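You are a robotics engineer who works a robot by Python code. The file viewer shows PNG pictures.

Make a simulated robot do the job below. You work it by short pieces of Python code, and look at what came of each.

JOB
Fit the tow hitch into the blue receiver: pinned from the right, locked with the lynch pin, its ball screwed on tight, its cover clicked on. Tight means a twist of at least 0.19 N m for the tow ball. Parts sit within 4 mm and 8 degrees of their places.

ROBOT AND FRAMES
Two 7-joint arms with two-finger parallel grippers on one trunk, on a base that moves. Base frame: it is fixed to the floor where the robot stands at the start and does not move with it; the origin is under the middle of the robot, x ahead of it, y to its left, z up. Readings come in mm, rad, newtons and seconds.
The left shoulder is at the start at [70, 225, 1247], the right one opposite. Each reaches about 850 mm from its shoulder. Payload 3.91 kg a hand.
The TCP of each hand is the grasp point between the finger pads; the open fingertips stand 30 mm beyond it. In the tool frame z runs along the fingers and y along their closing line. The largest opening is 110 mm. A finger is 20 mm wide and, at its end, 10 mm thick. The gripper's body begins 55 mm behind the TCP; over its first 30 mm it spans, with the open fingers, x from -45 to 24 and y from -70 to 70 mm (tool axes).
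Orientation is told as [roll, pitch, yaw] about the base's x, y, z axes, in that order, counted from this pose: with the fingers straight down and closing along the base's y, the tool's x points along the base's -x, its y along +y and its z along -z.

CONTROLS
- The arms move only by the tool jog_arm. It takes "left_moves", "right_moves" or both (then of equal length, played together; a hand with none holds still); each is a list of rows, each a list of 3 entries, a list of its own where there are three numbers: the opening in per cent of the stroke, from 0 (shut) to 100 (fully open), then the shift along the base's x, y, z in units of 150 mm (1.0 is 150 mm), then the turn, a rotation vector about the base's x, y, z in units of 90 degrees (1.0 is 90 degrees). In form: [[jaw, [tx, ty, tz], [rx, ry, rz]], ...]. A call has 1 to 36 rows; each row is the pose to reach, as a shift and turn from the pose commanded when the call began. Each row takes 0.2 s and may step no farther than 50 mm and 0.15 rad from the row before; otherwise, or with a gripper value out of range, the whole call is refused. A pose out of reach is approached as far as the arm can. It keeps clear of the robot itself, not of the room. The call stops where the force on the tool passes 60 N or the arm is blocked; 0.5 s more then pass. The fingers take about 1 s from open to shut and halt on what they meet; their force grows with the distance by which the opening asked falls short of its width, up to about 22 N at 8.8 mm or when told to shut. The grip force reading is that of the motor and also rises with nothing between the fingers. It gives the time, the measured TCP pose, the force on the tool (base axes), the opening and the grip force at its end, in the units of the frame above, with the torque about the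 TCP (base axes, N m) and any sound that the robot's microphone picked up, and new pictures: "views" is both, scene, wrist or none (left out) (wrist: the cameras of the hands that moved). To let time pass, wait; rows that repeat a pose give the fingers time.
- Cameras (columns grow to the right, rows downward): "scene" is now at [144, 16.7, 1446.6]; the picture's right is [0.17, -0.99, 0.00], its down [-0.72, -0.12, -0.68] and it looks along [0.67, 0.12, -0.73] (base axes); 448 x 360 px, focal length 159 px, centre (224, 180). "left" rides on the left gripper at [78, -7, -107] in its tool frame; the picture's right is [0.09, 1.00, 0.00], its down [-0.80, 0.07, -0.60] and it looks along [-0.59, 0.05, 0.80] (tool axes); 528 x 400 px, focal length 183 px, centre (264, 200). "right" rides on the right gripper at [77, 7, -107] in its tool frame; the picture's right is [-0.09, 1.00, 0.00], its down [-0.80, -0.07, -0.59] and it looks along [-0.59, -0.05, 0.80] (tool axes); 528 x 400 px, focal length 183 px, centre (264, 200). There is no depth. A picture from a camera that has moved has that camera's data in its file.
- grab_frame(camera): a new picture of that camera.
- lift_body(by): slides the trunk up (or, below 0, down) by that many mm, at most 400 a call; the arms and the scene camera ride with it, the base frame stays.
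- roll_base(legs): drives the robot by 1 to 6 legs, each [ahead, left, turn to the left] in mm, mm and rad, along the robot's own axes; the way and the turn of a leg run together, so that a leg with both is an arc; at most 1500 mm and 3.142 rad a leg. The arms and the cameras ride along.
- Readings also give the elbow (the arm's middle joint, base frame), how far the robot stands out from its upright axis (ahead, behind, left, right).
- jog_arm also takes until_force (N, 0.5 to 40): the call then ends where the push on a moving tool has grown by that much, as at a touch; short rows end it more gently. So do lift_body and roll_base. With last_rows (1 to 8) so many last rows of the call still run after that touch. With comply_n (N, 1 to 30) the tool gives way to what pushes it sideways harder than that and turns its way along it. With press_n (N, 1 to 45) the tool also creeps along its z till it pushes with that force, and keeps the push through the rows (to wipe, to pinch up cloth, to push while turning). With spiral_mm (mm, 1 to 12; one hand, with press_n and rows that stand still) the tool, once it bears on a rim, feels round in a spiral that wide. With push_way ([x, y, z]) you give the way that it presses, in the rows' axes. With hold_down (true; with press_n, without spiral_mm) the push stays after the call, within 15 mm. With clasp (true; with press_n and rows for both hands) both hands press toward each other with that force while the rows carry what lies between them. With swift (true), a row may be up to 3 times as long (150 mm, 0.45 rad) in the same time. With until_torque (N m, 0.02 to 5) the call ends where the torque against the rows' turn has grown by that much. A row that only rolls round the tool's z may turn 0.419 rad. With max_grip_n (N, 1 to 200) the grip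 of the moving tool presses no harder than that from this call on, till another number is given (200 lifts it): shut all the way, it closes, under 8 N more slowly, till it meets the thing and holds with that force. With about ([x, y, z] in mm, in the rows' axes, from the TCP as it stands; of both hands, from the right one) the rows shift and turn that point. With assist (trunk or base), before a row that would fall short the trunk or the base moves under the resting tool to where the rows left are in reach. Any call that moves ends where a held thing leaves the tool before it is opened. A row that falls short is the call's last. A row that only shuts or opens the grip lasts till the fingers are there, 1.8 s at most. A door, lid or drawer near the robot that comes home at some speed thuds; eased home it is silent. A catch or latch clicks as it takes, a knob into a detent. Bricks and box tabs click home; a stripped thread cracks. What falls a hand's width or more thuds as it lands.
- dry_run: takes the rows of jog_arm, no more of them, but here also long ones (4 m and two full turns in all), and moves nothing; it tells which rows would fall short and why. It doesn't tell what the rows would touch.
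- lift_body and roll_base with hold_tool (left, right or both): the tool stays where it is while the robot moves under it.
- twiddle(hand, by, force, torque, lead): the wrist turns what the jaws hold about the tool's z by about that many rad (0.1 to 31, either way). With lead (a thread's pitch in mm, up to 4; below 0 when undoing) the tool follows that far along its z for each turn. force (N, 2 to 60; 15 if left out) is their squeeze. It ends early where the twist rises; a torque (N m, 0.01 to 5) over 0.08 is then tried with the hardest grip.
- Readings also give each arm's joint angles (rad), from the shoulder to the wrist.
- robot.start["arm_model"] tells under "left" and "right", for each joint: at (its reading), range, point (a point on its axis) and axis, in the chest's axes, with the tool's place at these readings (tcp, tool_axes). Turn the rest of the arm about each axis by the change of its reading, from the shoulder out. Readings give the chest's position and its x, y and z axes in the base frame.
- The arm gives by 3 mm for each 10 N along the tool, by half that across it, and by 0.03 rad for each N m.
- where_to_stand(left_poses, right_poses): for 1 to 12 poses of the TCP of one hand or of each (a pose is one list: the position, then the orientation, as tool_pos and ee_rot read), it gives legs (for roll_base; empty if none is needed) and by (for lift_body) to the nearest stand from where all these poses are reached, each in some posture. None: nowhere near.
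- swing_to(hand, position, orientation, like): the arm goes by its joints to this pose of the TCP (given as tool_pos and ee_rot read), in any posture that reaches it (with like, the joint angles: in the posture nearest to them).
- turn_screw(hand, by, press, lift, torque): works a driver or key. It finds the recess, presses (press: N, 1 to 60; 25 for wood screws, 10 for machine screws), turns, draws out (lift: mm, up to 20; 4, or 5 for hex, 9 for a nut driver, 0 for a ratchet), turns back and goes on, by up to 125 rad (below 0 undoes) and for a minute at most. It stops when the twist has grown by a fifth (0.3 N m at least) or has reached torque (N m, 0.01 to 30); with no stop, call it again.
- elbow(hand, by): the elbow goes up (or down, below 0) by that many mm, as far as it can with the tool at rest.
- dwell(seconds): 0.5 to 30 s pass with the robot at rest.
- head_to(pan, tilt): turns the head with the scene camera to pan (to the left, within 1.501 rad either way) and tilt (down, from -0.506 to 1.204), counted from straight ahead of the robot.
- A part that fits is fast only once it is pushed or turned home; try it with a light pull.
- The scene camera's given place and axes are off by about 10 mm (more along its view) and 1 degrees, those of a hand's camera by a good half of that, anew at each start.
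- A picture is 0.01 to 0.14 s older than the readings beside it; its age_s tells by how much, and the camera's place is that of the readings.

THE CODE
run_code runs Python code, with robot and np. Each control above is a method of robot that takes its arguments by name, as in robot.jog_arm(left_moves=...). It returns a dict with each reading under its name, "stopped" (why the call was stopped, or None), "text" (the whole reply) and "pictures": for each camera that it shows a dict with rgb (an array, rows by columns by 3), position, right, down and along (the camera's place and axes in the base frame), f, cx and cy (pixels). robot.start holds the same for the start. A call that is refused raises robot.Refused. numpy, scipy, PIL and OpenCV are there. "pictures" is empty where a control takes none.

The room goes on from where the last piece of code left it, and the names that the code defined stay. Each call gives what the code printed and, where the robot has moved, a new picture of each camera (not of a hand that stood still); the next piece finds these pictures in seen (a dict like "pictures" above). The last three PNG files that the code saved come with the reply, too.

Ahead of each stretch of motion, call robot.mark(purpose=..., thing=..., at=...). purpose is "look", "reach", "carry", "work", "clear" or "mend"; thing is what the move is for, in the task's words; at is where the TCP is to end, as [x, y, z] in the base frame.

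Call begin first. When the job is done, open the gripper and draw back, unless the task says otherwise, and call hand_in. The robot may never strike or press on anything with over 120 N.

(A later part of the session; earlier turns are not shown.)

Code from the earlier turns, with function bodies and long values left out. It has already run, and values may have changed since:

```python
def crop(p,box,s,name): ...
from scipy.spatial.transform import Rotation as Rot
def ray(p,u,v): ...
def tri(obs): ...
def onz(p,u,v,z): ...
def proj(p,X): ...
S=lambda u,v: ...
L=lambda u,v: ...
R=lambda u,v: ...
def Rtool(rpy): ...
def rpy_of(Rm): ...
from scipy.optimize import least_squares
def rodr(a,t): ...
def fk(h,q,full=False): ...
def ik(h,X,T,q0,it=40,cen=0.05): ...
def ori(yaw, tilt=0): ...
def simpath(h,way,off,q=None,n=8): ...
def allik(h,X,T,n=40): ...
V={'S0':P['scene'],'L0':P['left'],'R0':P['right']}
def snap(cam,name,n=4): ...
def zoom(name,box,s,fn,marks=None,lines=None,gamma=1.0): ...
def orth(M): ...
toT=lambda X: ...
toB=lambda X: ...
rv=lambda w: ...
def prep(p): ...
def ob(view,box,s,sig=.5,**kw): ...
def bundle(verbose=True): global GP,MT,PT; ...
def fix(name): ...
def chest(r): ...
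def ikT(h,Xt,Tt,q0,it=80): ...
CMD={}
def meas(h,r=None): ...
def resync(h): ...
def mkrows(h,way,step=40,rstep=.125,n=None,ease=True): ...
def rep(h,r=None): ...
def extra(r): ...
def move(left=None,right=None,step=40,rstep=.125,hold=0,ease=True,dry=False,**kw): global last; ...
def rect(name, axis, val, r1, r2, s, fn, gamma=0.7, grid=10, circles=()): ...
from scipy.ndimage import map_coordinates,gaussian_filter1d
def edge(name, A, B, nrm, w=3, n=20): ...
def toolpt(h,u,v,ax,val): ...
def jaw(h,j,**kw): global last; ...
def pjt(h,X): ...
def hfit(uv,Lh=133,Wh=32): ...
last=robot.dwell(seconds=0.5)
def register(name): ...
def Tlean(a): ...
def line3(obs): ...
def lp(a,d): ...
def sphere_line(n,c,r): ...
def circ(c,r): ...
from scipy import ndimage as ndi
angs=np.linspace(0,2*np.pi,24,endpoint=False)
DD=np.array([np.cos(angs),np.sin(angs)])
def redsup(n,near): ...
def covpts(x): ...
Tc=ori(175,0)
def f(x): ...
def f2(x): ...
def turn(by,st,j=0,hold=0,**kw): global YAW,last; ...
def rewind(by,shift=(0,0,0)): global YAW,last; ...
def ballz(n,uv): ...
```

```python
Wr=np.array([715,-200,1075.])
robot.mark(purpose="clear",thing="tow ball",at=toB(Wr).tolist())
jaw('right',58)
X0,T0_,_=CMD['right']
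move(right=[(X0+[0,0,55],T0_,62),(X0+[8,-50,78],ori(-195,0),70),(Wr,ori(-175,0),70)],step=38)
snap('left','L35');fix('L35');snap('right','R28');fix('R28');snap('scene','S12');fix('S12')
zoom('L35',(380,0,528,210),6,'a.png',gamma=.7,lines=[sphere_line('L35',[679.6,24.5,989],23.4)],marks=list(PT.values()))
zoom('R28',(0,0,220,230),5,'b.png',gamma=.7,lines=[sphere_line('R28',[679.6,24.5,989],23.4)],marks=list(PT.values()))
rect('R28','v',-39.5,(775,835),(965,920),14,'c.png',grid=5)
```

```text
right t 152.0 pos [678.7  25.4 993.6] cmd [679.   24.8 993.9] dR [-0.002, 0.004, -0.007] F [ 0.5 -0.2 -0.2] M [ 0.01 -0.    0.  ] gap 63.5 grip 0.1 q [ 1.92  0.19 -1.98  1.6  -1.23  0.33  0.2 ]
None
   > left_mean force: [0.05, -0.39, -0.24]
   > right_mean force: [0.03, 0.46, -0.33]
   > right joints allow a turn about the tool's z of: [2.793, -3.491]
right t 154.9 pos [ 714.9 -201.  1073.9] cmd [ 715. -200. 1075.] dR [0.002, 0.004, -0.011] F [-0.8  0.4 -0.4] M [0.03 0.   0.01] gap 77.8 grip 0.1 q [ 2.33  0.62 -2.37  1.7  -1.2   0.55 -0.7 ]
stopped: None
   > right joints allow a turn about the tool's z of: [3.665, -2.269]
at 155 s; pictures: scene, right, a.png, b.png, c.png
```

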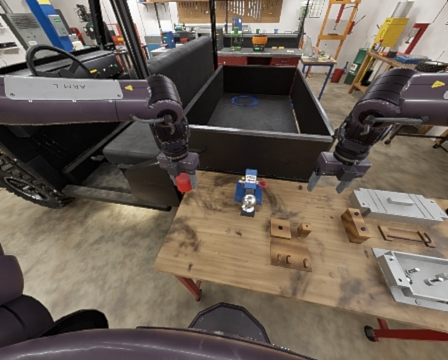

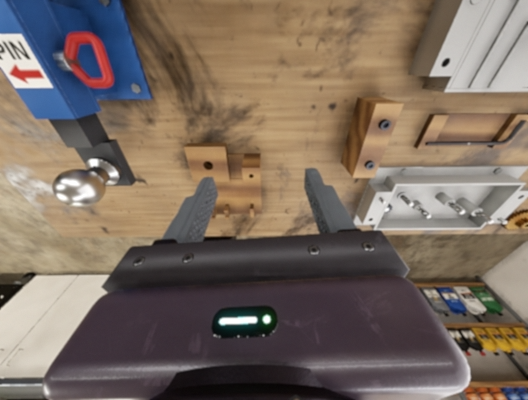

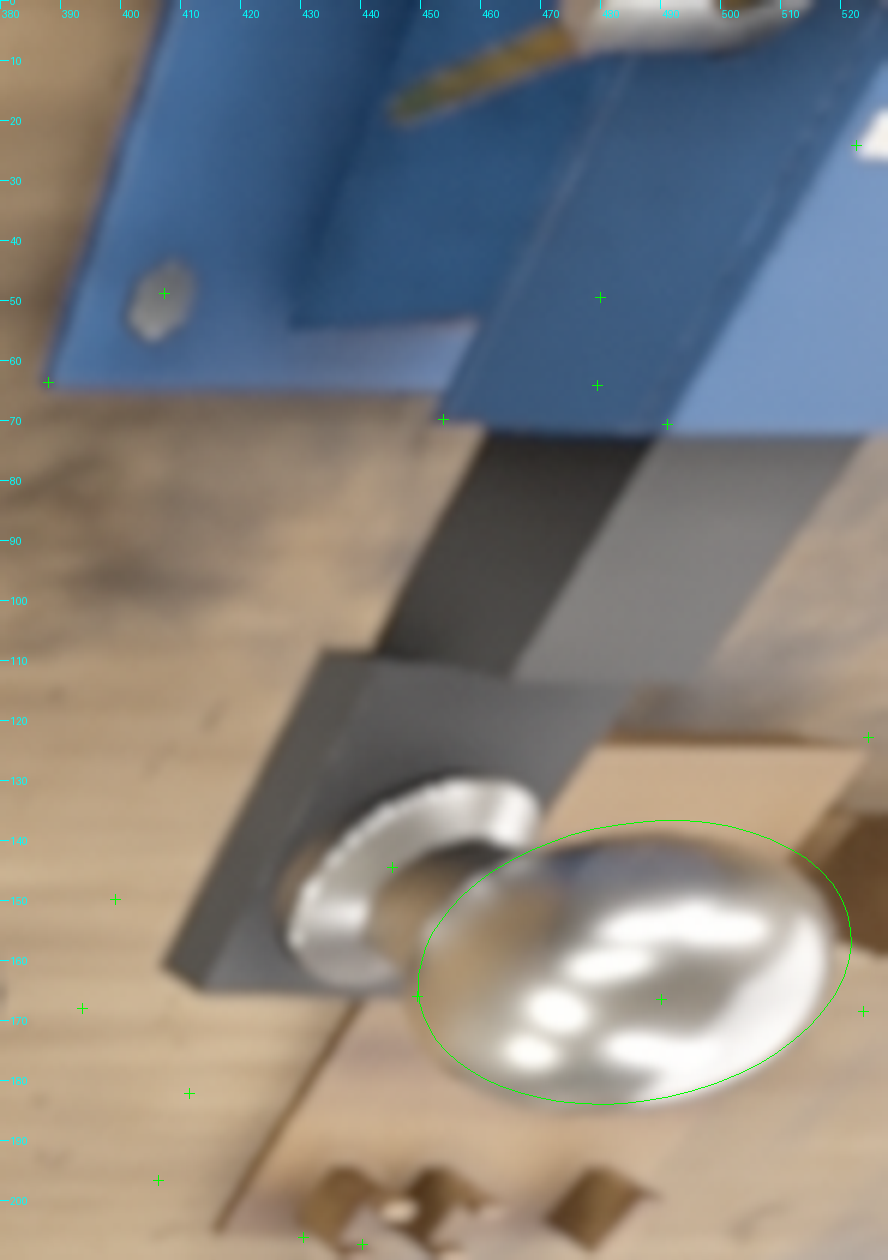

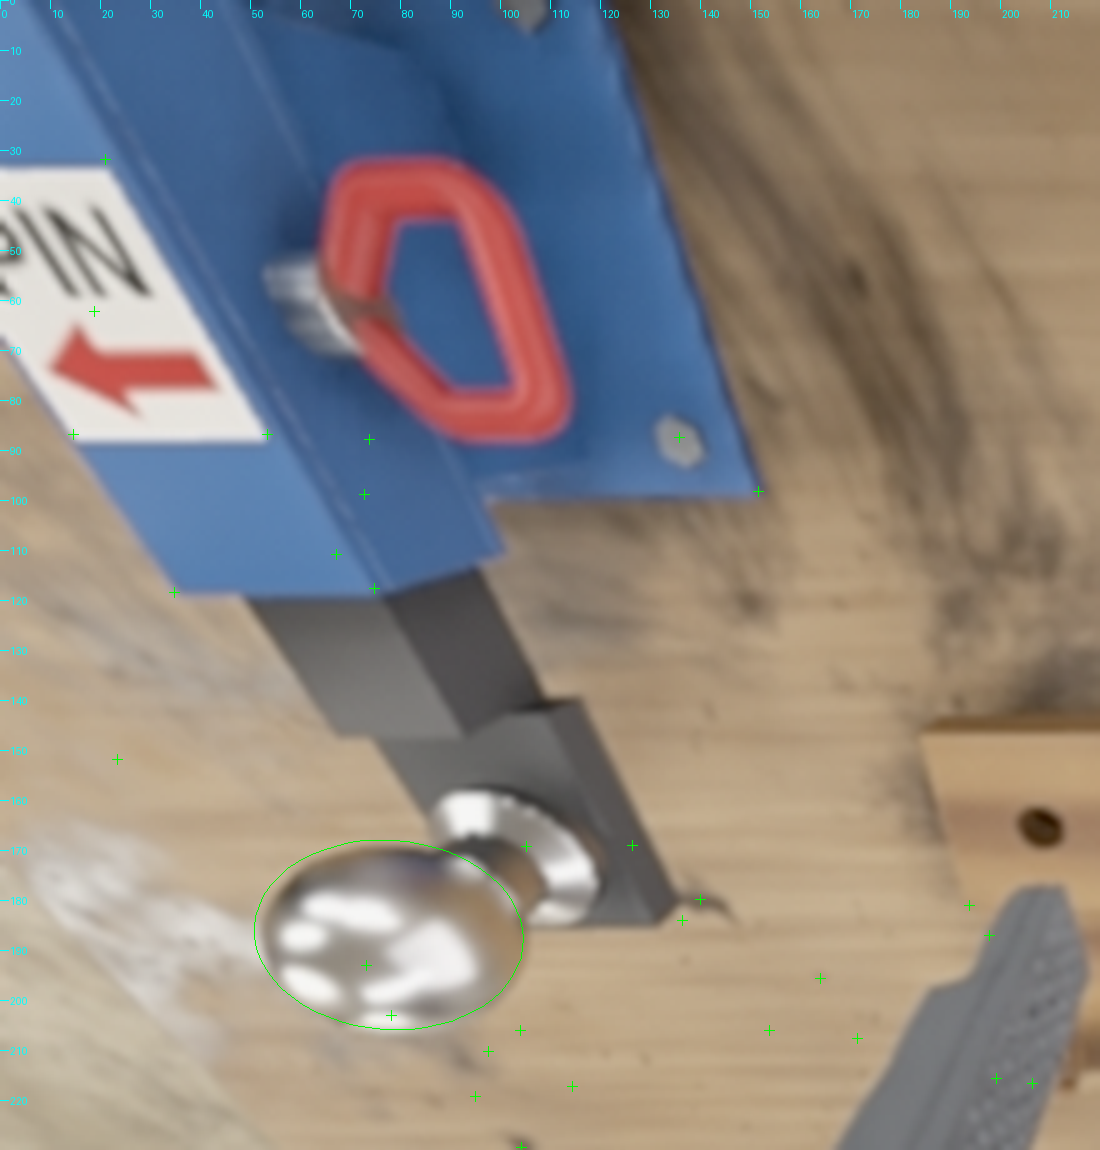

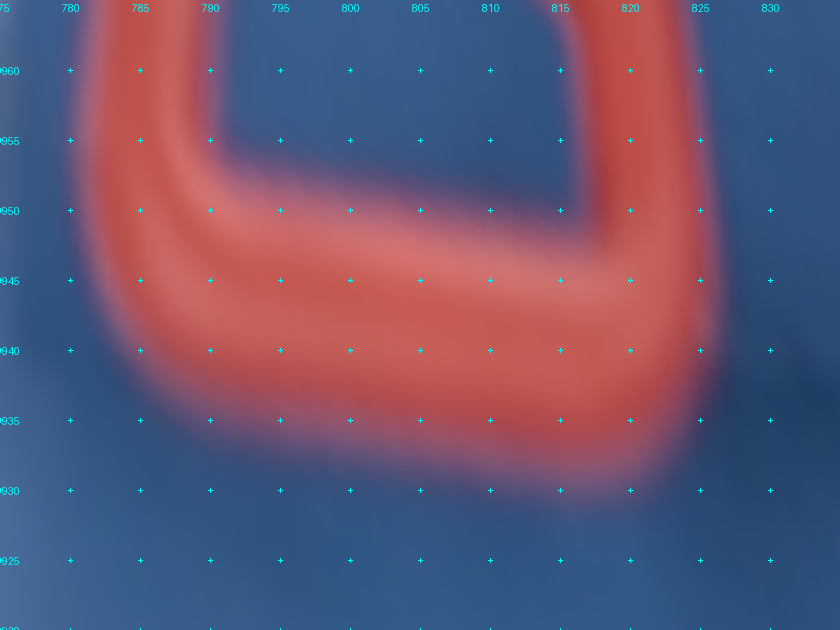

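```python
ob('L35',(380,0),6,.35,s_nl=(163,300),r_tfl=(667,431),lab_fl=(854,157),b_nl=(45,388),blk_fr=(872,746))
ob('R28',(0,0),5,.35,s_nr=(680,441),b_nr=(761,496),r_tfr=(375,597),r_tfl=(175,596),lab_fr=(272,441),lab_fl=(77,442),lab_br=(110,167),blk_fl=(922,733))
register('L35');register('R28')
SB=[('L35',(380,0),6,[(660,833),(835,950),(590,1117),(403,1000)]),('R28',(0,0),5,[(380,846),(255,935),(400,1035),(527,945)])]
s=least_squares(f,[680,24,990]);print('ball',s.x,s.fun);B2=s.x
Pc=np.array([B2[0],B2[1],1057.])+[0.3,0.3,0]
robot.mark(purpose="carry",thing="ball cover",at=toB([B2[0],B2[1],1008]).tolist())
move(left=[([682,110,1063],Tc,0),(Pc,Tc,0)],step=38)
snap('left','L36');fix('L36');snap('right','R29');fix('R29');print(toT(V['L36']['X']))
zoom('L36',(190,0,340,240),5,'a.png',gamma=.7,lines=[sphere_line('L36',B2,23.4)],marks=[PT[k] for k in ['r_tfl','r_tfr','s_nl','s_nr','lab_fl','lab_fr']])
zoom('R29',(0,130,150,260),8,'b.png',gamma=.7,lines=[sphere_line('R29',B2,23.4),circ([B2[0],B2[1],1021],28.1)])
```

```text
L35 reg [ 0.86 -0.31 -0.47  2.24 -0.91  0.51] rms 0.72 [ 684.1   248.61 1054.35]
R28 reg [ 0.94  0.29 -0.26 -0.09 -0.94  0.09] rms 0.87 [ 717.01 -200.87 1073.05]
ball [678.58  25.55 988.29] [ 0.04  0.19  0.42  0.28  0.28  0.43 -0.09  0.48]
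left t 157.6 pos [ 677.7   26.8 1055.9] cmd [ 678.9   25.8 1057. ] dR [0.001, 0.005, -0.002] F [0.9 0.1 0.9] M [-0.01  0.02  0.  ] gap 55.9 grip 21.5 q [ 2.07  0.12 -1.97  1.55 -1.25  0.5  -0.25]
stopped: None
   > left joints allow a turn about the tool's z of: [3.142, -3.316]
[ 679.11   27.12 1056.43]
at 158 s; pictures: scene, left, a.png, b.png
```

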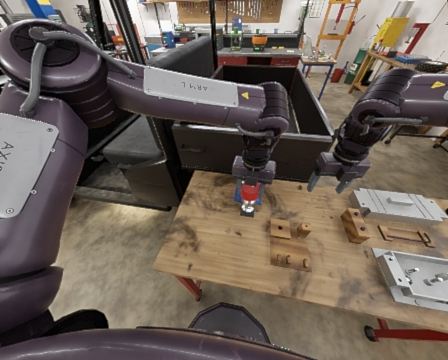

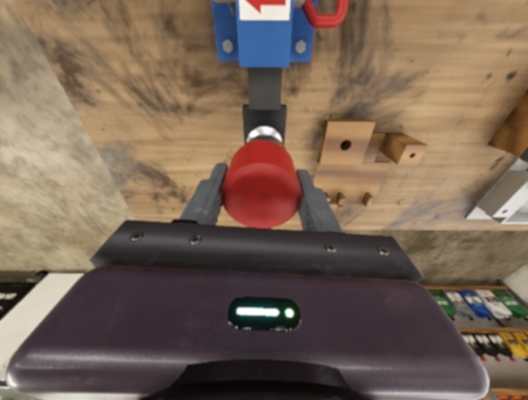

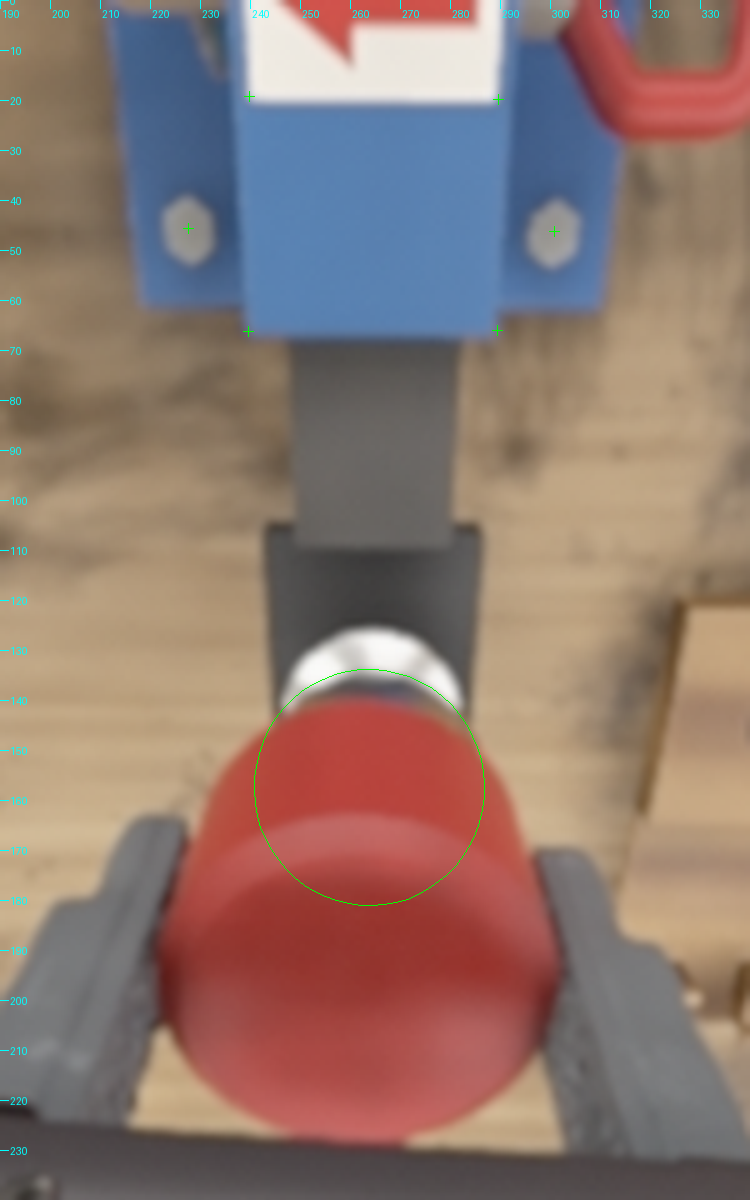

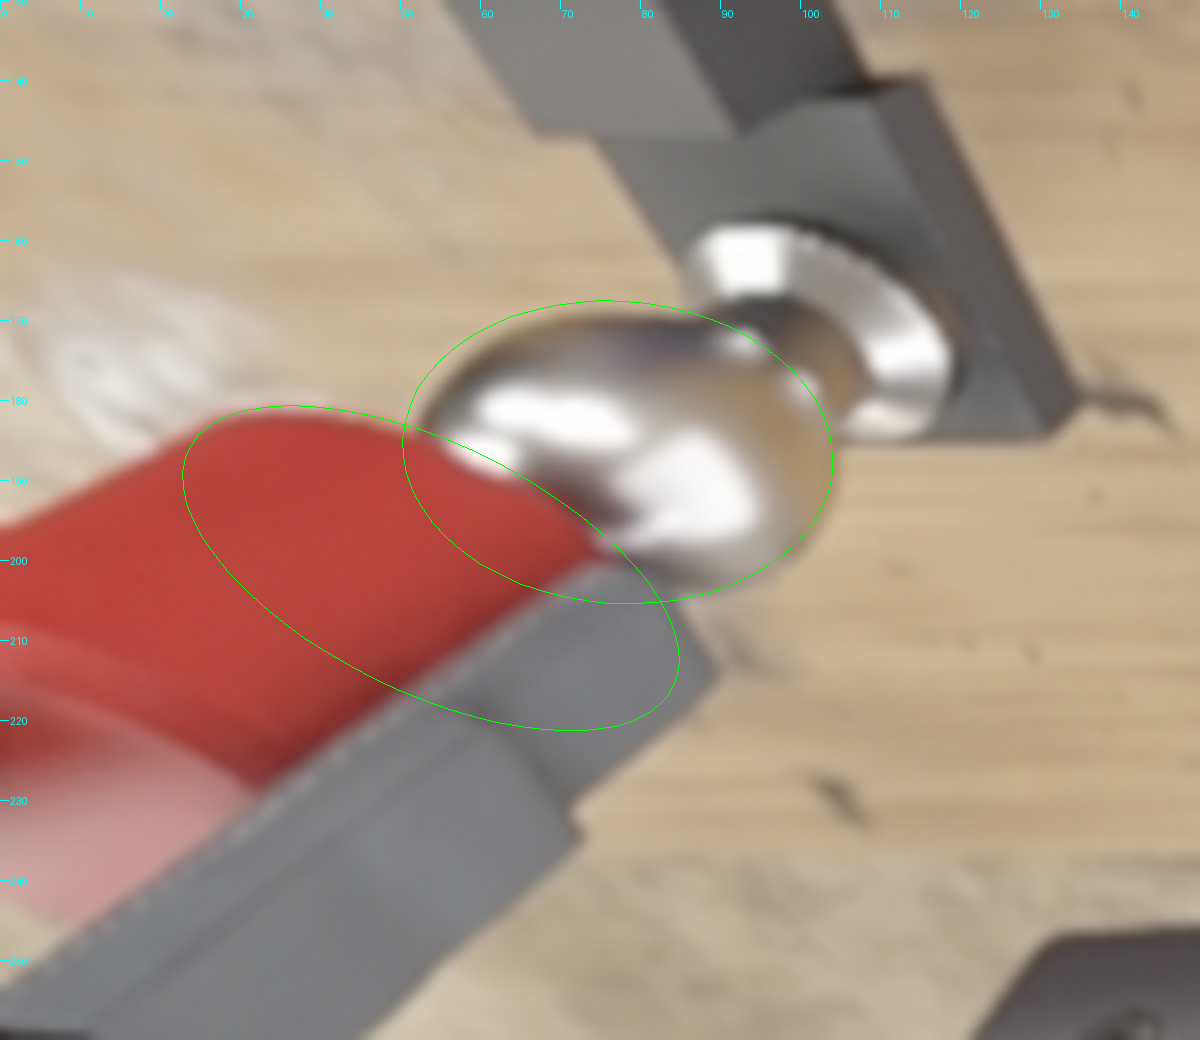

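```python
ob('L36',(190,0),5,.35,s_nl=(188,232),s_nr=(554,234),r_tfl=(246,337),r_tfr=(498,337),lab_fl=(248,102),lab_fr=(500,102))
register('L36')
sp,ok=redsup('L36',[679,26,1055]);ok&=~((angs>1.2)&(angs<1.95))
z0=V['L36']['Xf'][2]-(toT(V['L26']['X'])[2]-858.6);print('bottom z',z0)
s=least_squares(lambda x:((proj(V['L36'],toB(covpts([x[0],x[1],x[2],z0+44.5,z0])))@DD).max(0)-sp)[ok],[679,26,28],loss='soft_l1',diff_step=1e-4);print('cover',s.x,s.fun)
CC=s.x
FL=[('L36',(190,0),5,[(281,705),(305,655),(370,627),(430,650),(463,705)])]
print('flange',least_squares(lambda x:f2([x[0],x[1],949,21.6]),[680,24]).x,B2)
```

```text
L36 reg [ 0.68  0.13 -0.86 -0.21  0.25 -0.44] rms 0.6 [ 679.81   27.09 1055.57]
bottom z 1020.3753832817939
cover [680.88  27.14  27.89] [-0.59  0.33  0.11  0.19  0.23 -0.26  0.43 -0.09 -0.42 -0.05 -0.69  0.79  1.13  0.13 -0.11 -0.5  -0.13  0.12  0.13  0.84 -0.87]
flange [679.99  25.05] [678.58  25.55 988.29]
at 158 s; pictures: none, as the robot has not moved
```

```python
X0=CMD['left'][0]+[-1.6,-1.7,0]
move(left=[(X0+[0,0,-8],Tc,0),(X0+[0,0,-56],Tc,0)],step=3.2,until_force=12)
snap('left','L37');fix('L37');snap('right','R30');fix('R30')
zoom('L37',(190,0,340,240),5,'a.png',gamma=.7);zoom('R30',(0,130,150,260),8,'b.png',gamma=.7)
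```

```text
left t 161.9 pos [ 676.7   23.8 1007.8] cmd [ 677.3   24.1 1001. ] dR [-0.0, -0.005, 0.001] F [0.5 0.3 0.4] M [-0.02 -0.23  0.03] gap 55.9 grip 21.9 q [ 1.98  0.11 -2.    1.56 -1.19  0.4  -0.22]
stopped: stopped in row 19 (left hand): the force on the tool changed by as much as was asked; the commanded pose now lies on the row's line, as far along as the tool got
   > left joints allow a turn about the tool's z of: [3.142, -3.316]
   > heard: snap
   > stopped in row 19 (left hand): the force on the tool changed by as much as was asked; the commanded pose now lies on the row's line, as far along as the tool got
at 162 s; pictures: scene, left, a.png, b.png
```

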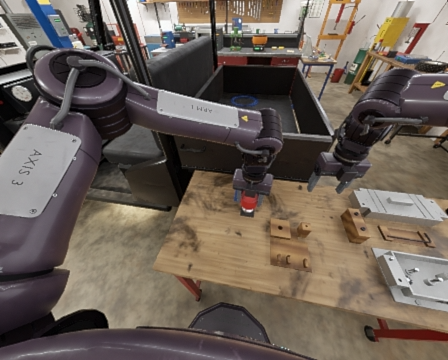

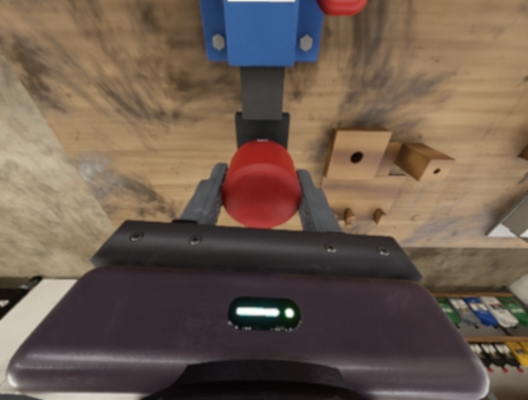

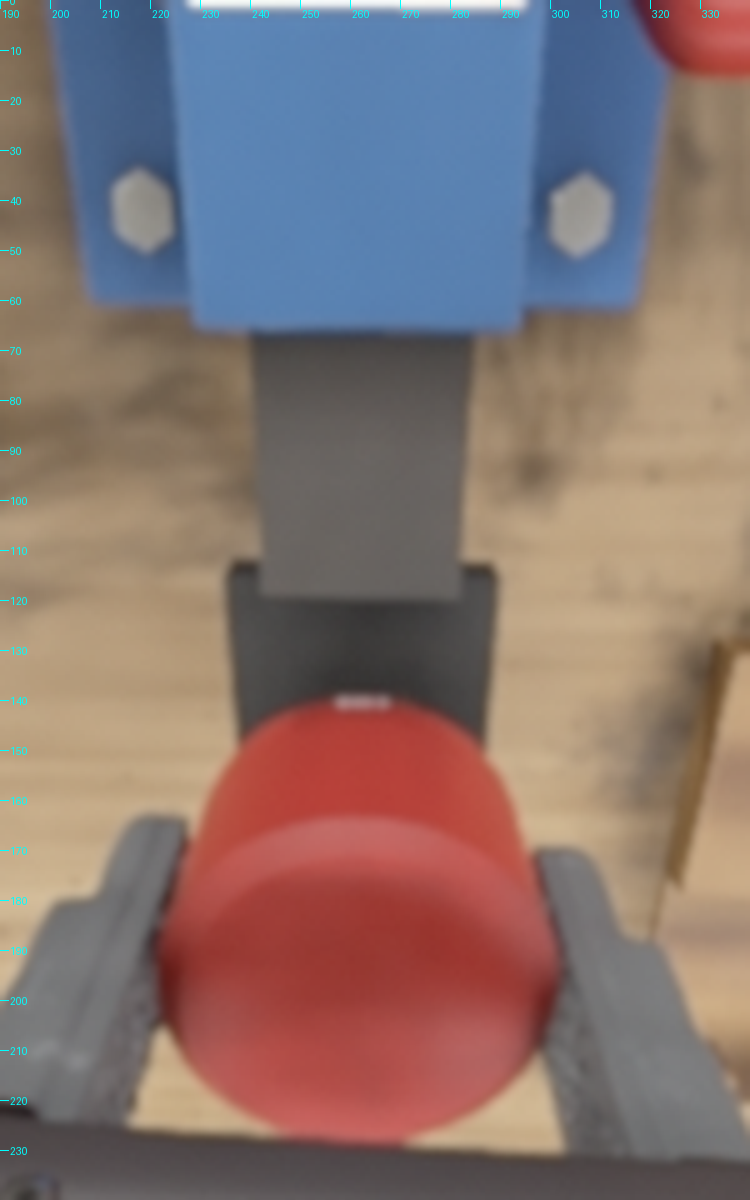

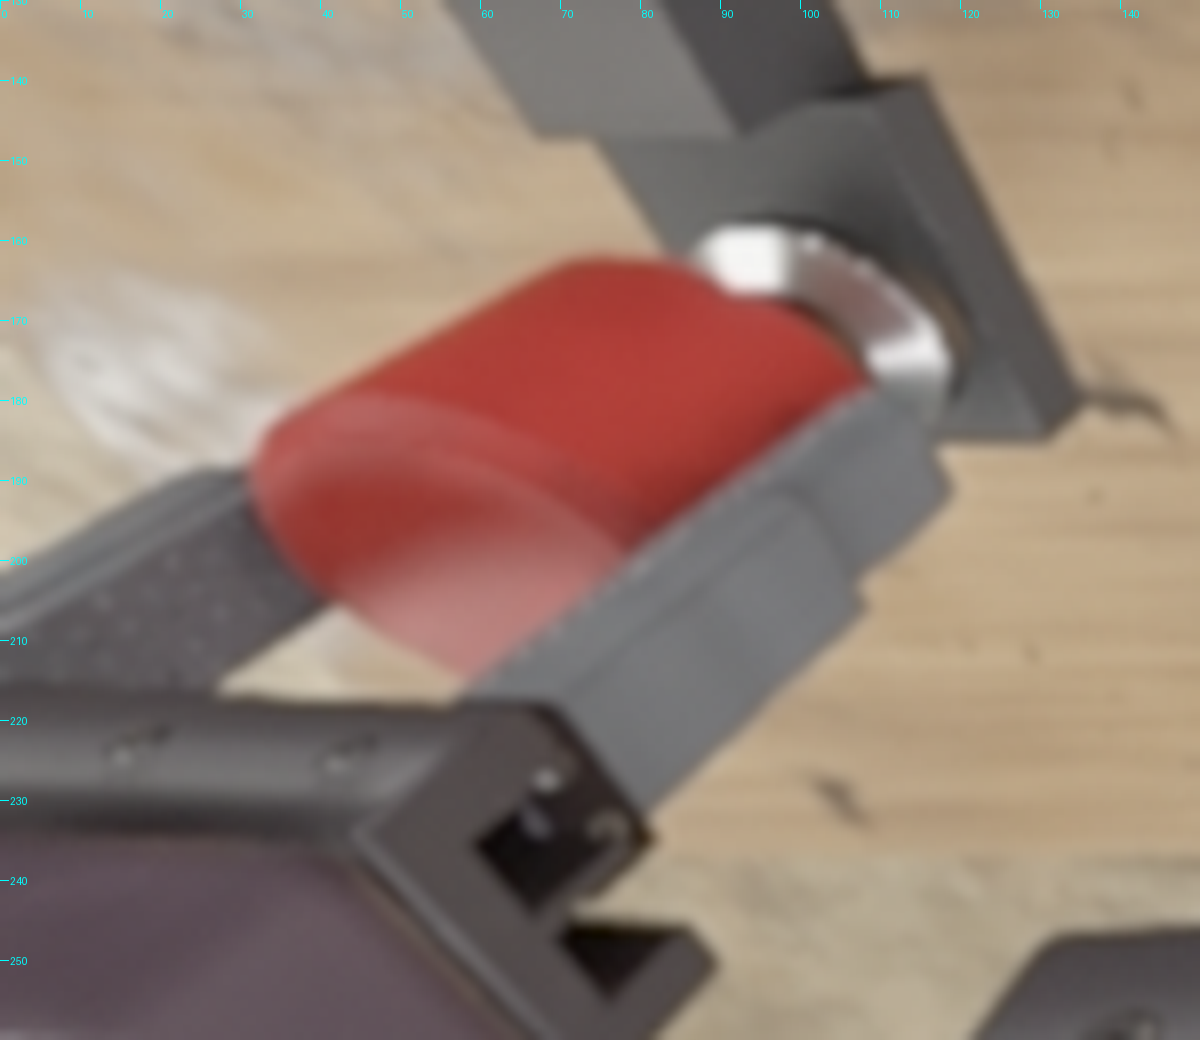

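```python
CMD['left'][1]=Tc;X0=CMD['left'][0].copy()
robot.mark(purpose="work",thing="ball cover",at=toB(X0+[0,0,1]).tolist())
move(left=[(X0+[0,0,2.0],Tc,0)],step=.5,ease=False,hold=2,until_force=5)
snap('right','R31');fix('R31');zoom('R31',(0,130,150,260),8,'b.png',gamma=.7)
```

```text
left t 163.3 pos [ 676.7   23.7 1007.9] cmd [ 676.7   23.8 1009.8] dR [-0.0, -0.005, 0.001] F [ 1.7  2.2 -0.1] M [-0.04 -0.19  0.01] gap 55.9 grip 21.6 q [ 1.98  0.11 -2.    1.57 -1.19  0.4  -0.22]
stopped: None
   > left_mean force: [1.6, 2.09, -1.09]
   > right_mean force: [0.02, 0.16, -0.28]
   > left joints allow a turn about the tool's z of: [3.142, -3.316]
at 163 s; pictures: scene, b.png
```

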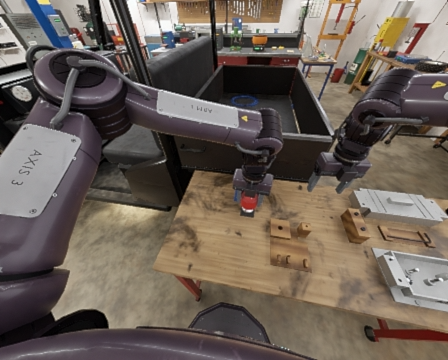

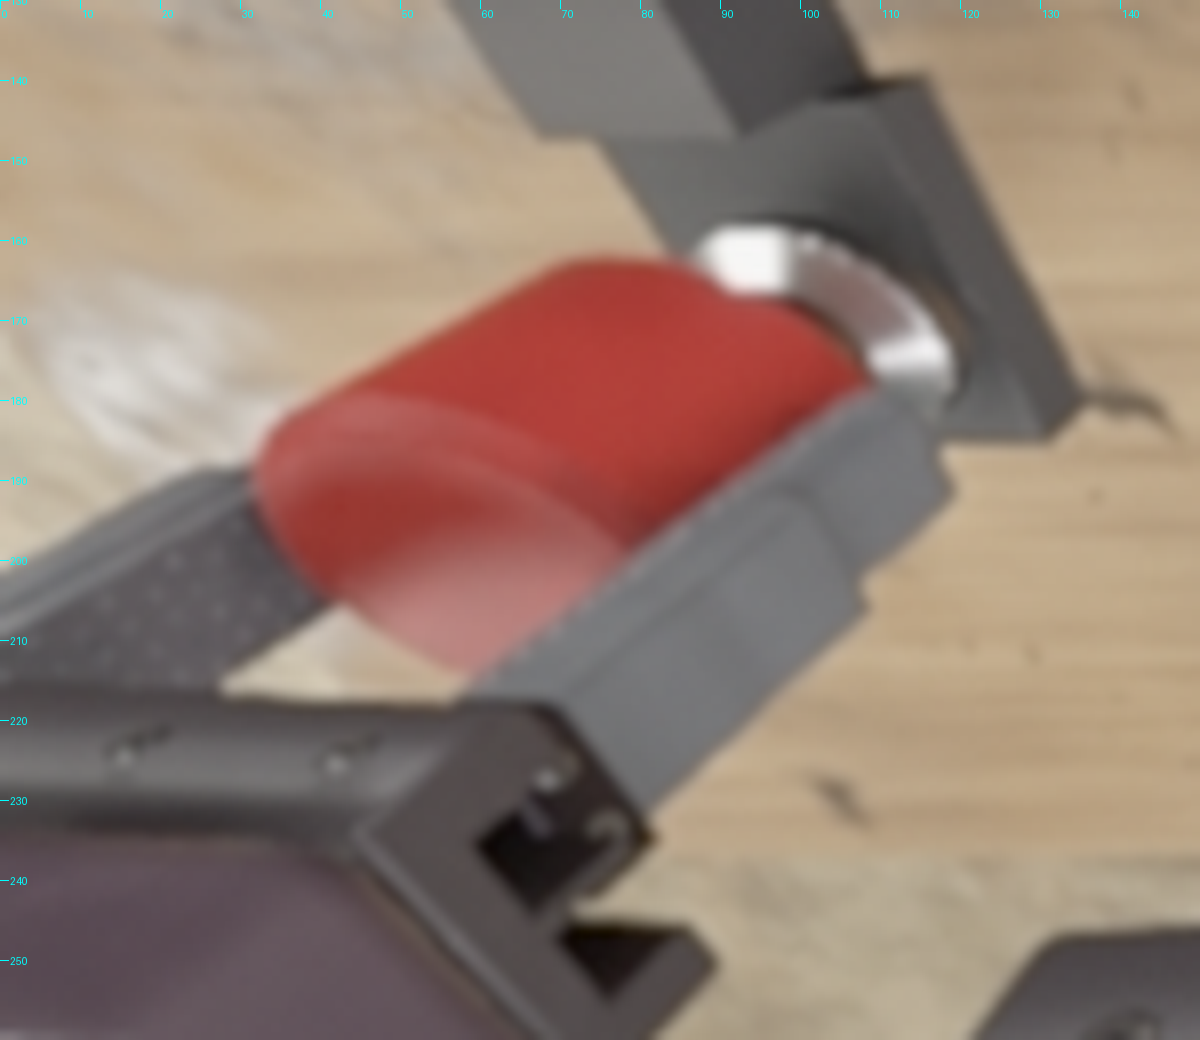

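```python
move(left=[(X0+[0,0.3,3.6],Tc,0)],step=.5,ease=False,hold=2,until_force=5)
snap('right','R31');fix('R31');zoom('R31',(0,130,150,260),8,'b.png',gamma=.7)
rect('R31','v',-39.5,(775,835),(965,920),14,'c.png',grid=5)
```

```text
left t 164.7 pos [ 676.1   23.6 1007.8] cmd [ 676.7   24.1 1011.4] dR [-0.0, -0.005, 0.001] F [ 2.1  2.  -1.4] M [-0.05 -0.11 -0.03] gap 55.9 grip 21.8 q [ 1.98  0.11 -2.    1.57 -1.19  0.4  -0.21]
stopped: stopped in row 4 (left hand): the force on the tool changed by as much as was asked; the commanded pose now lies on the row's line, as far along as the tool got
   > left joints allow a turn about the tool's z of: [3.142, -3.316]
   > stopped in row 4 (left hand): the force on the tool changed by as much as was asked; the commanded pose now lies on the row's line, as far along as the tool got
at 165 s; pictures: scene, b.png, c.png
```

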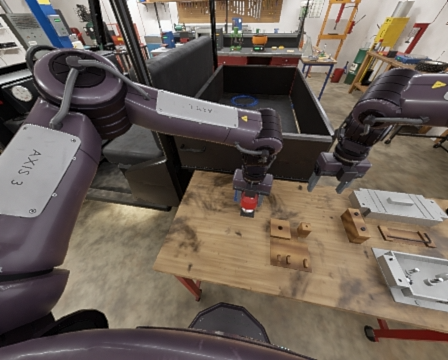

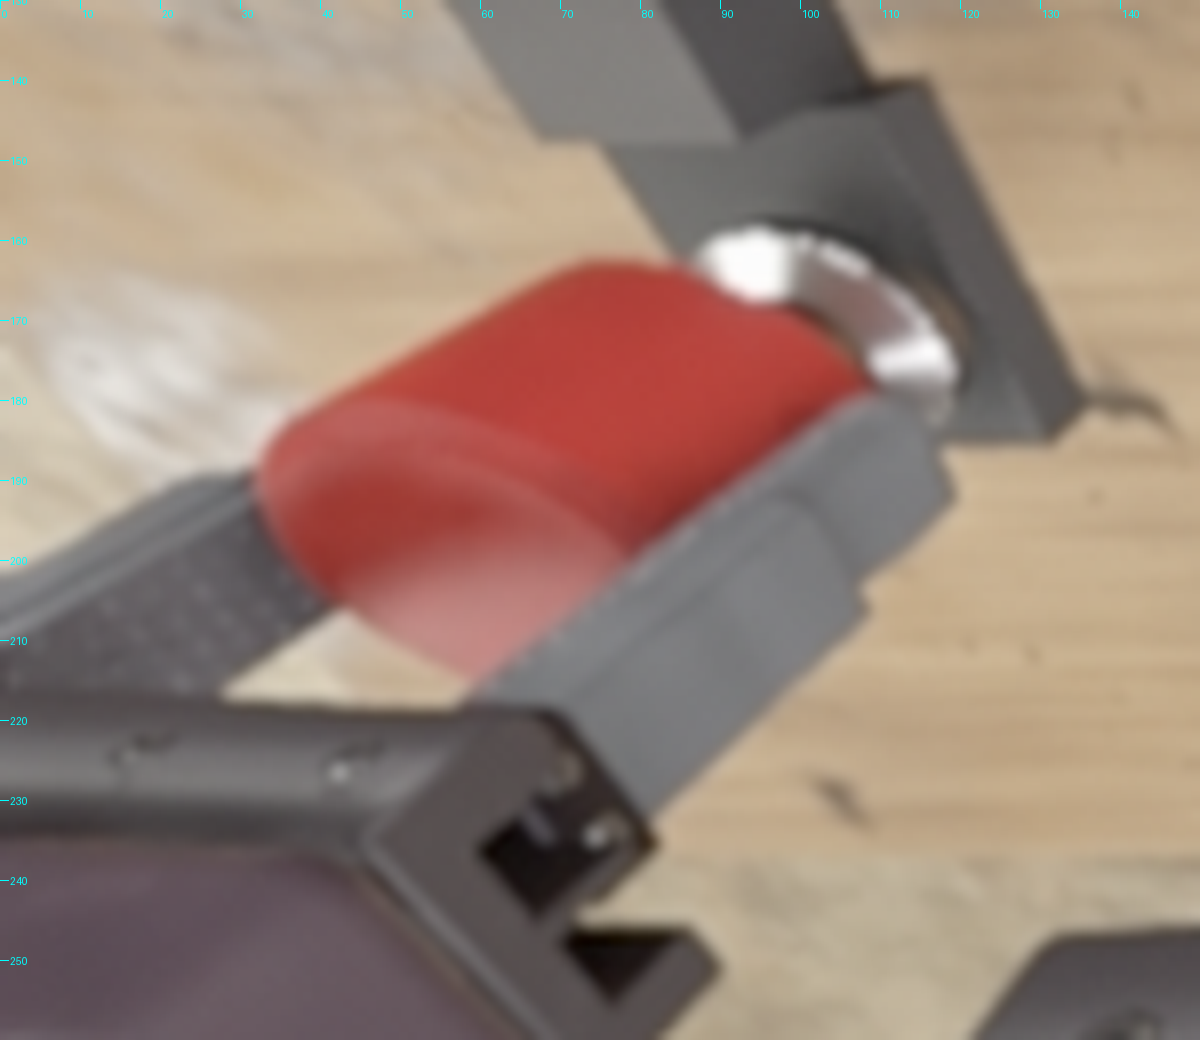

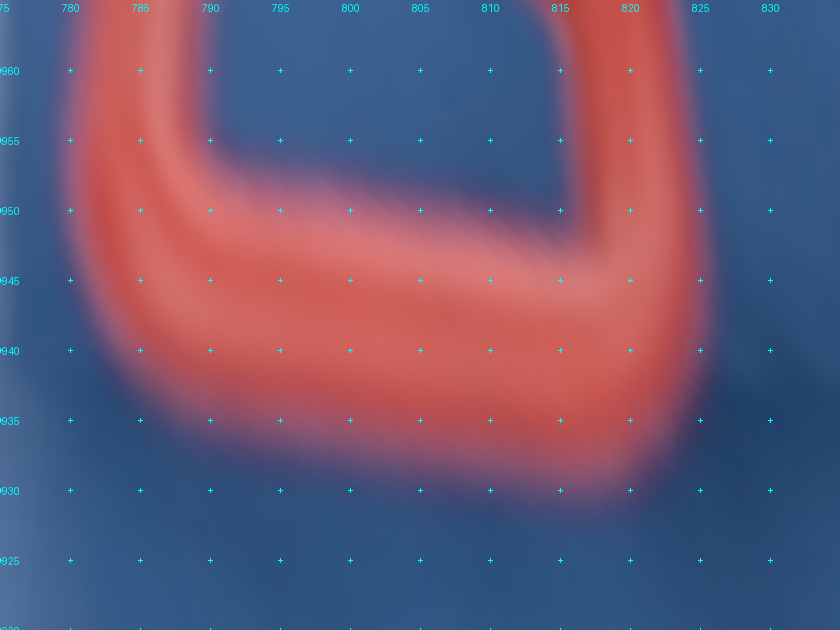

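```python
CMD['left'][1]=Tc;Wl=np.array([715,215,1070.])
robot.mark(purpose="clear",thing="ball cover",at=toB(Wl).tolist())
jaw('left',68)
X0=CMD['left'][0].copy()
move(left=[(X0+[0,0,52],Tc,72),(X0+[6,45,68],ori(175,4),85),(Wl,ori(175,15),100)],step=38)
snap('left','L38');fix('L38');snap('right','R32');fix('R32')
zoom('L38',(340,10,528,220),6,'a.png',gamma=.75);zoom('R32',(0,0,170,220),5,'b.png',gamma=.75)
```

```text
left t 165.6 pos [ 676.5   24.2 1009.2] cmd [ 676.1   23.6 1007.8] dR [-0.002, 0.003, -0.0] F [-0.7 -0.5  0.9] M [ 0.01 -0.   -0.01] gap 74.8 grip 0.1 q [ 1.98  0.11 -2.    1.56 -1.19  0.41 -0.22]
None
   > left_mean force: [1.05, 0.92, -0.92]
   > right_mean force: [0.04, 0.22, 0.25]
   > left joints allow a turn about the tool's z of: [3.142, -3.316]
left t 168.1 pos [ 714.2  216.  1071.1] cmd [ 715.  215. 1070.] dR [-0.0, 0.008, -0.004] F [ 0.3 -0.1 -0.8] M [ 0.01 -0.01  0.  ] gap 108.0 grip 0.1 q [ 2.24  0.69 -2.15  1.9  -1.15  0.21 -0.5 ]
stopped: None
   > left joints allow a turn about the tool's z of: [2.618, -3.491]
at 168 s; pictures: scene, left, a.png, b.png
```

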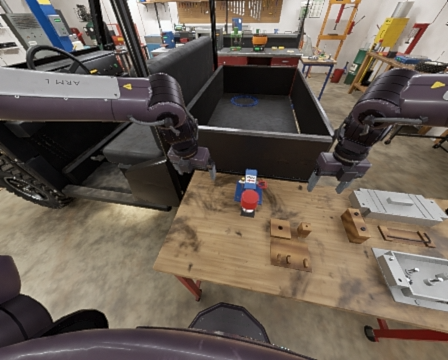

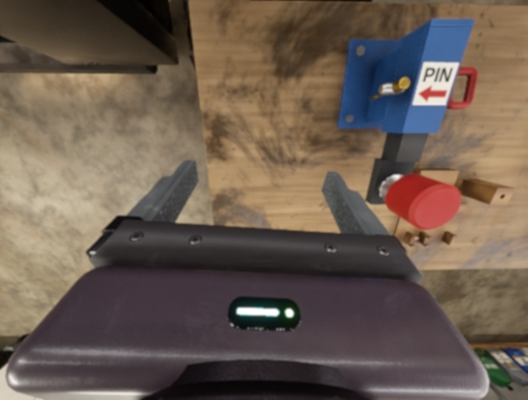

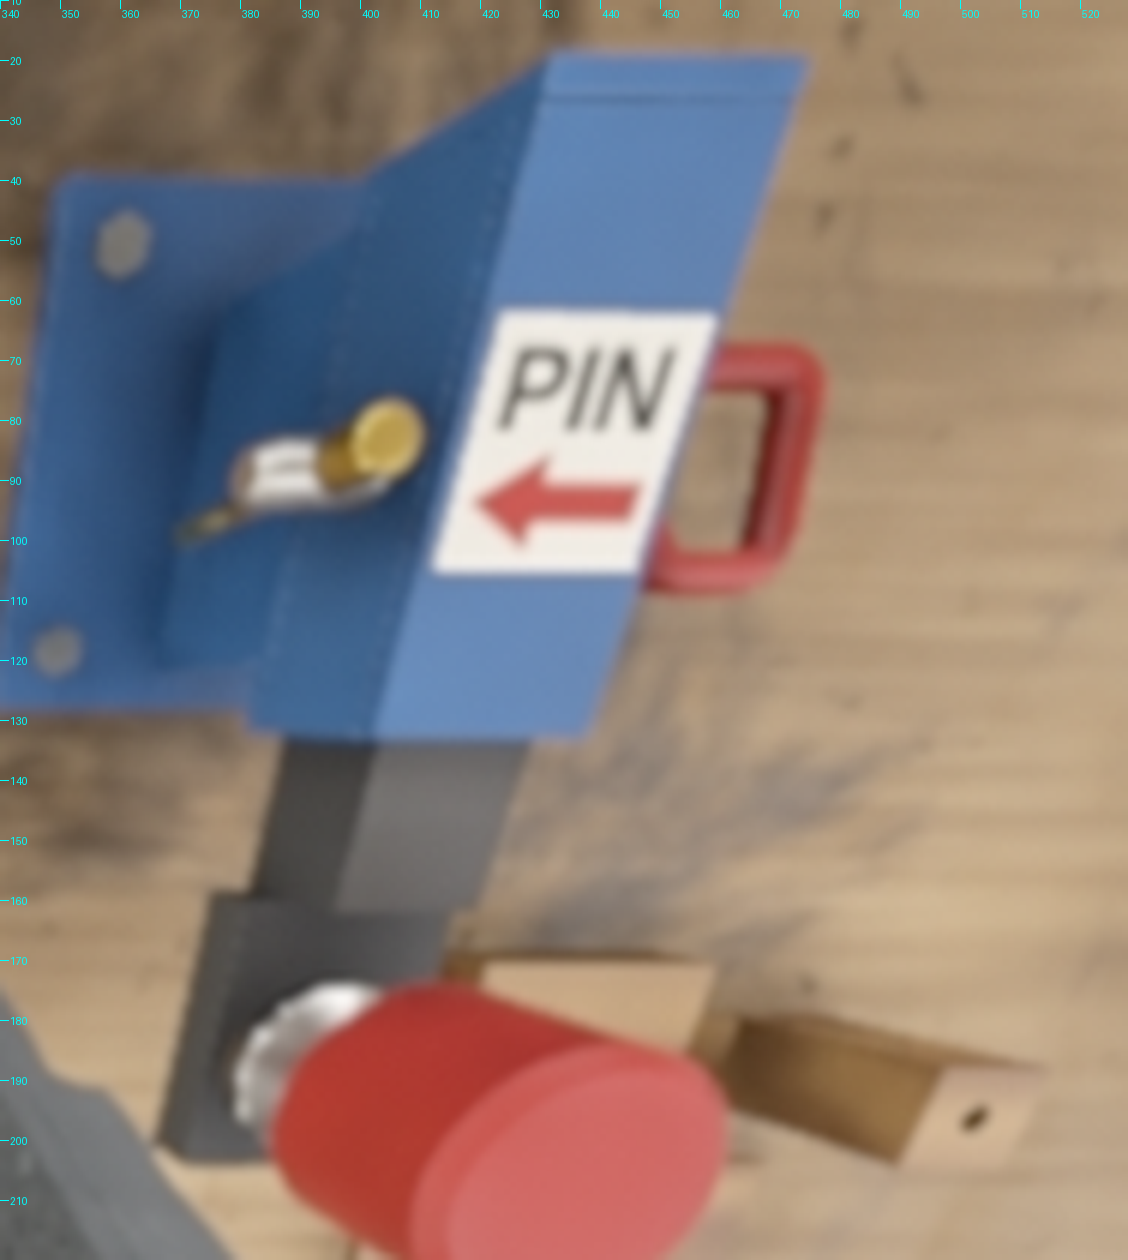

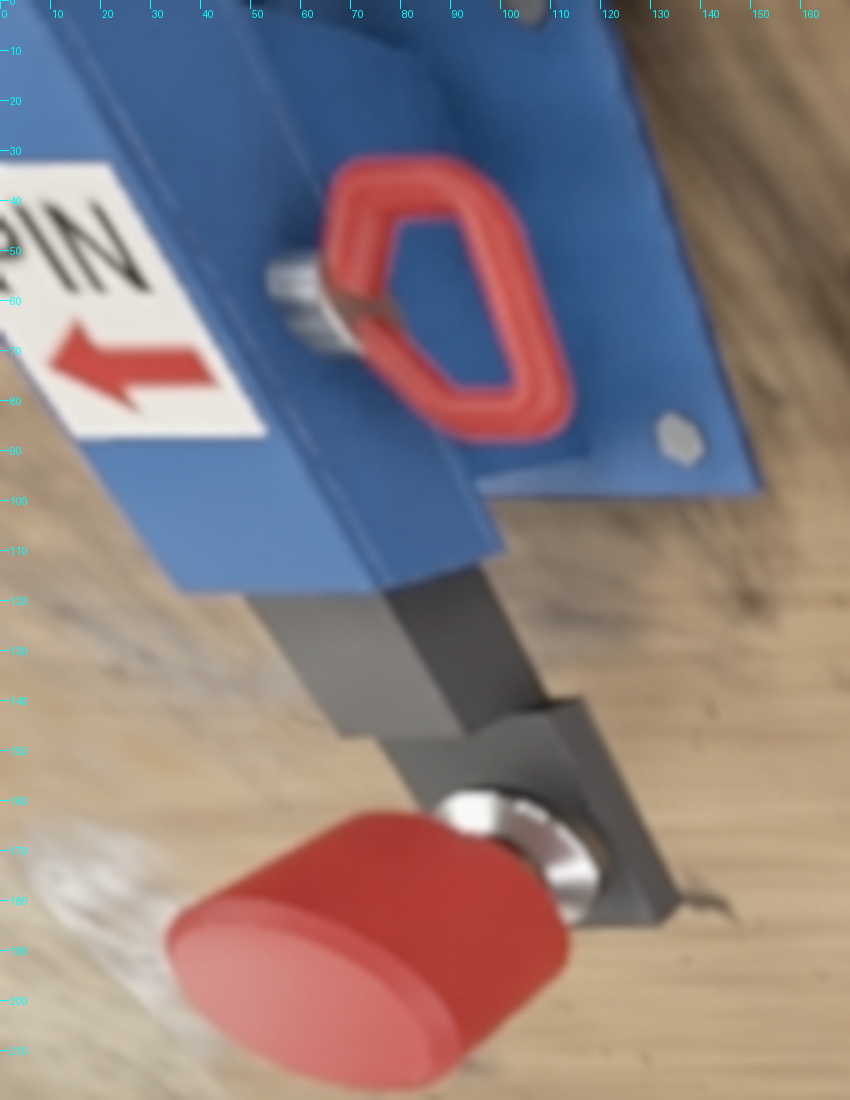

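```python
ob('L38',(340,10),6,.35,s_nl=(58,650),s_fl=(123,244),r_tfl=(374,740),r_tfr=(590,737),lab_fl=(430,573),lab_fr=(638,574),lab_bl=(500,309),lab_br=(720,313),r_tbr=(812,57))
ob('R32',(0,0),5,.35,s_nr=(681,439),b_nr=(763,492),r_tfr=(375,593),r_tfl=(178,592),lab_fr=(269,436),lab_fl=(76,438),lab_br=(108,163))
register('L38');register('R32')
def bar(n,vv=-39.3):
    out=[]
    for u in [795,799,803,807,811,814]:
        z=np.arange(925,960,.05);G=np.c_[0*z+u,0*z+vv,z];uv=proj(V[n],toB(G))-.5
        c=[map_coordinates(V[n]['rgb'][...,k].astype(float),[uv[:,1],uv[:,0]],order=1) for k in range(3)]
        red=c[1]/(c[0]+1);th=.55 if n[0]=='L' else .8;m=red<th;lab,_=ndi.label(m);m=lab==lab[np.argmin(abs(z-942))]
        out.append((u,(z[m].min()+z[m].max())/2))
    out=np.array(out);k=np.polyfit(out[:,0]-804,out[:,1],1);c=toT(V[n]['position']);return k,(c[2]-942)/(c[1]-vv)
def handle(a,b):
    (k1,g1),(k2,g2)=bar(a),bar(b);A=np.array([[1,-g1],[1,-g2]])
    sl=np.linalg.solve(A,[k1[0],k2[0]]);po=np.linalg.solve(A,[k1[1],k2[1]])
    print('roll deg',np.degrees(np.arctan(sl[0])),'yaw',np.degrees(np.arctan(sl[1])),'bar z',po[0],'bar dv',po[1],k1,k2)
handle('L38','R32')
t_=toT(onz(V['L38'],340+388/6,10+436/6,962.8));b_=toT(onz(V['L38'],340+178/6,10+540/6,894.5));print(t_,b_,np.degrees(np.arctan2((t_-b_)[:2],68.3)))
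CS={n:redsup(n,[679,25,1005]) for n in ['L38','R32']}
def cp(x):
    return (covpts([0,0,28.1,27,-17.5])@rv([x[3],x[4],0]).T)+x[:3]
s=least_squares(lambda x:np.concatenate([((proj(V[n],toB(cp(x)))@DD).max(0)-s)[ok] for n,(s,ok) in CS.items()]),[679,25,989,.01,.01],loss='soft_l1');print('cover',s.x[:3],np.degrees(s.x[3:]))
print('shank rear',toT(onz(V['L38'],340+335/6,10+912/6,957.5)),toT(onz(V['R32'],468/5,737/5,957.5)))
```

```text
L38 reg [ 0.76  0.39 -0.21  0.49 -1.37 -0.35] rms 1.05 [ 716.08  216.58 1071.39]
R32 reg [ 0.96  0.68 -0.33  1.42 -0.42 -0.84] rms 0.89 [ 715.82 -200.81 1073.22]
roll deg -9.608129820913085 yaw 0.13484094649152756 bar z 943.0556013789894 bar dv -1.3634075264133663 [ -0.17 944.41] [ -0.17 941.09]
[807.06  56.08 962.8 ] [798.71  55.05 894.5 ] [6.97 0.86]
cover [678.65  24.04 988.75] [ 1.77 -2.24]
shank rear [718.73  39.59 957.5 ] [718.51   8.69 957.5 ]
at 168 s; pictures: none, as the robot has not moved
```

```python
Tf=Rot.from_euler('y',-2.5,degrees=True).as_matrix()@ori(269.5,0)
Pv2=np.array([804.2,55.8,942.7]);Gf=Pv2-Tf@[-5,0,38.3]
CMD['left'][0]=np.array([715.5,216.3,1071.2])
way=[(Gf+[-5,14,45],Tf,28),(Gf+[0,0,20],Tf,28),(Gf,Tf,28)]
txt=robot.dry_run(left_moves=mkrows('left',way,25,.125))['text'];print(Gf,txt)
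assert 'every row' in txt
robot.mark(purpose="mend",thing="lynch pin",at=toB(Gf).tolist())
move(left=way,step=25)
snap('left','L39');fix('L39');snap('right','R33');fix('R33')
zoom('L39',(195,110,335,235),8,'a.png',gamma=.75,marks=[PT[k] for k in ['r_tfl','r_tfr','s_nl','s_fl','lab_fl','lab_bl']]+[toB(t_)])
print(bar('R33'))
```

```text
[802.57  60.8  980.97] every row is in reach
left t 172.9 pos [801.1  59.9 980.5] cmd [802.6  60.8 981. ] dR [-0.0, -0.001, -0.005] F [-0.1  1.2 -0.1] M [-0.01 -0.02  0.  ] gap 30.3 grip 0.0 q [ 1.83 -0.02 -2.12  1.   -1.2   0.47  1.02]
stopped: None
   > left joints allow a turn about the tool's z of: [4.363, -2.094]
(array([ -0.17, 941.42]), np.float64(-1.4347658140914832))
at 173 s; pictures: scene, left, a.png
```

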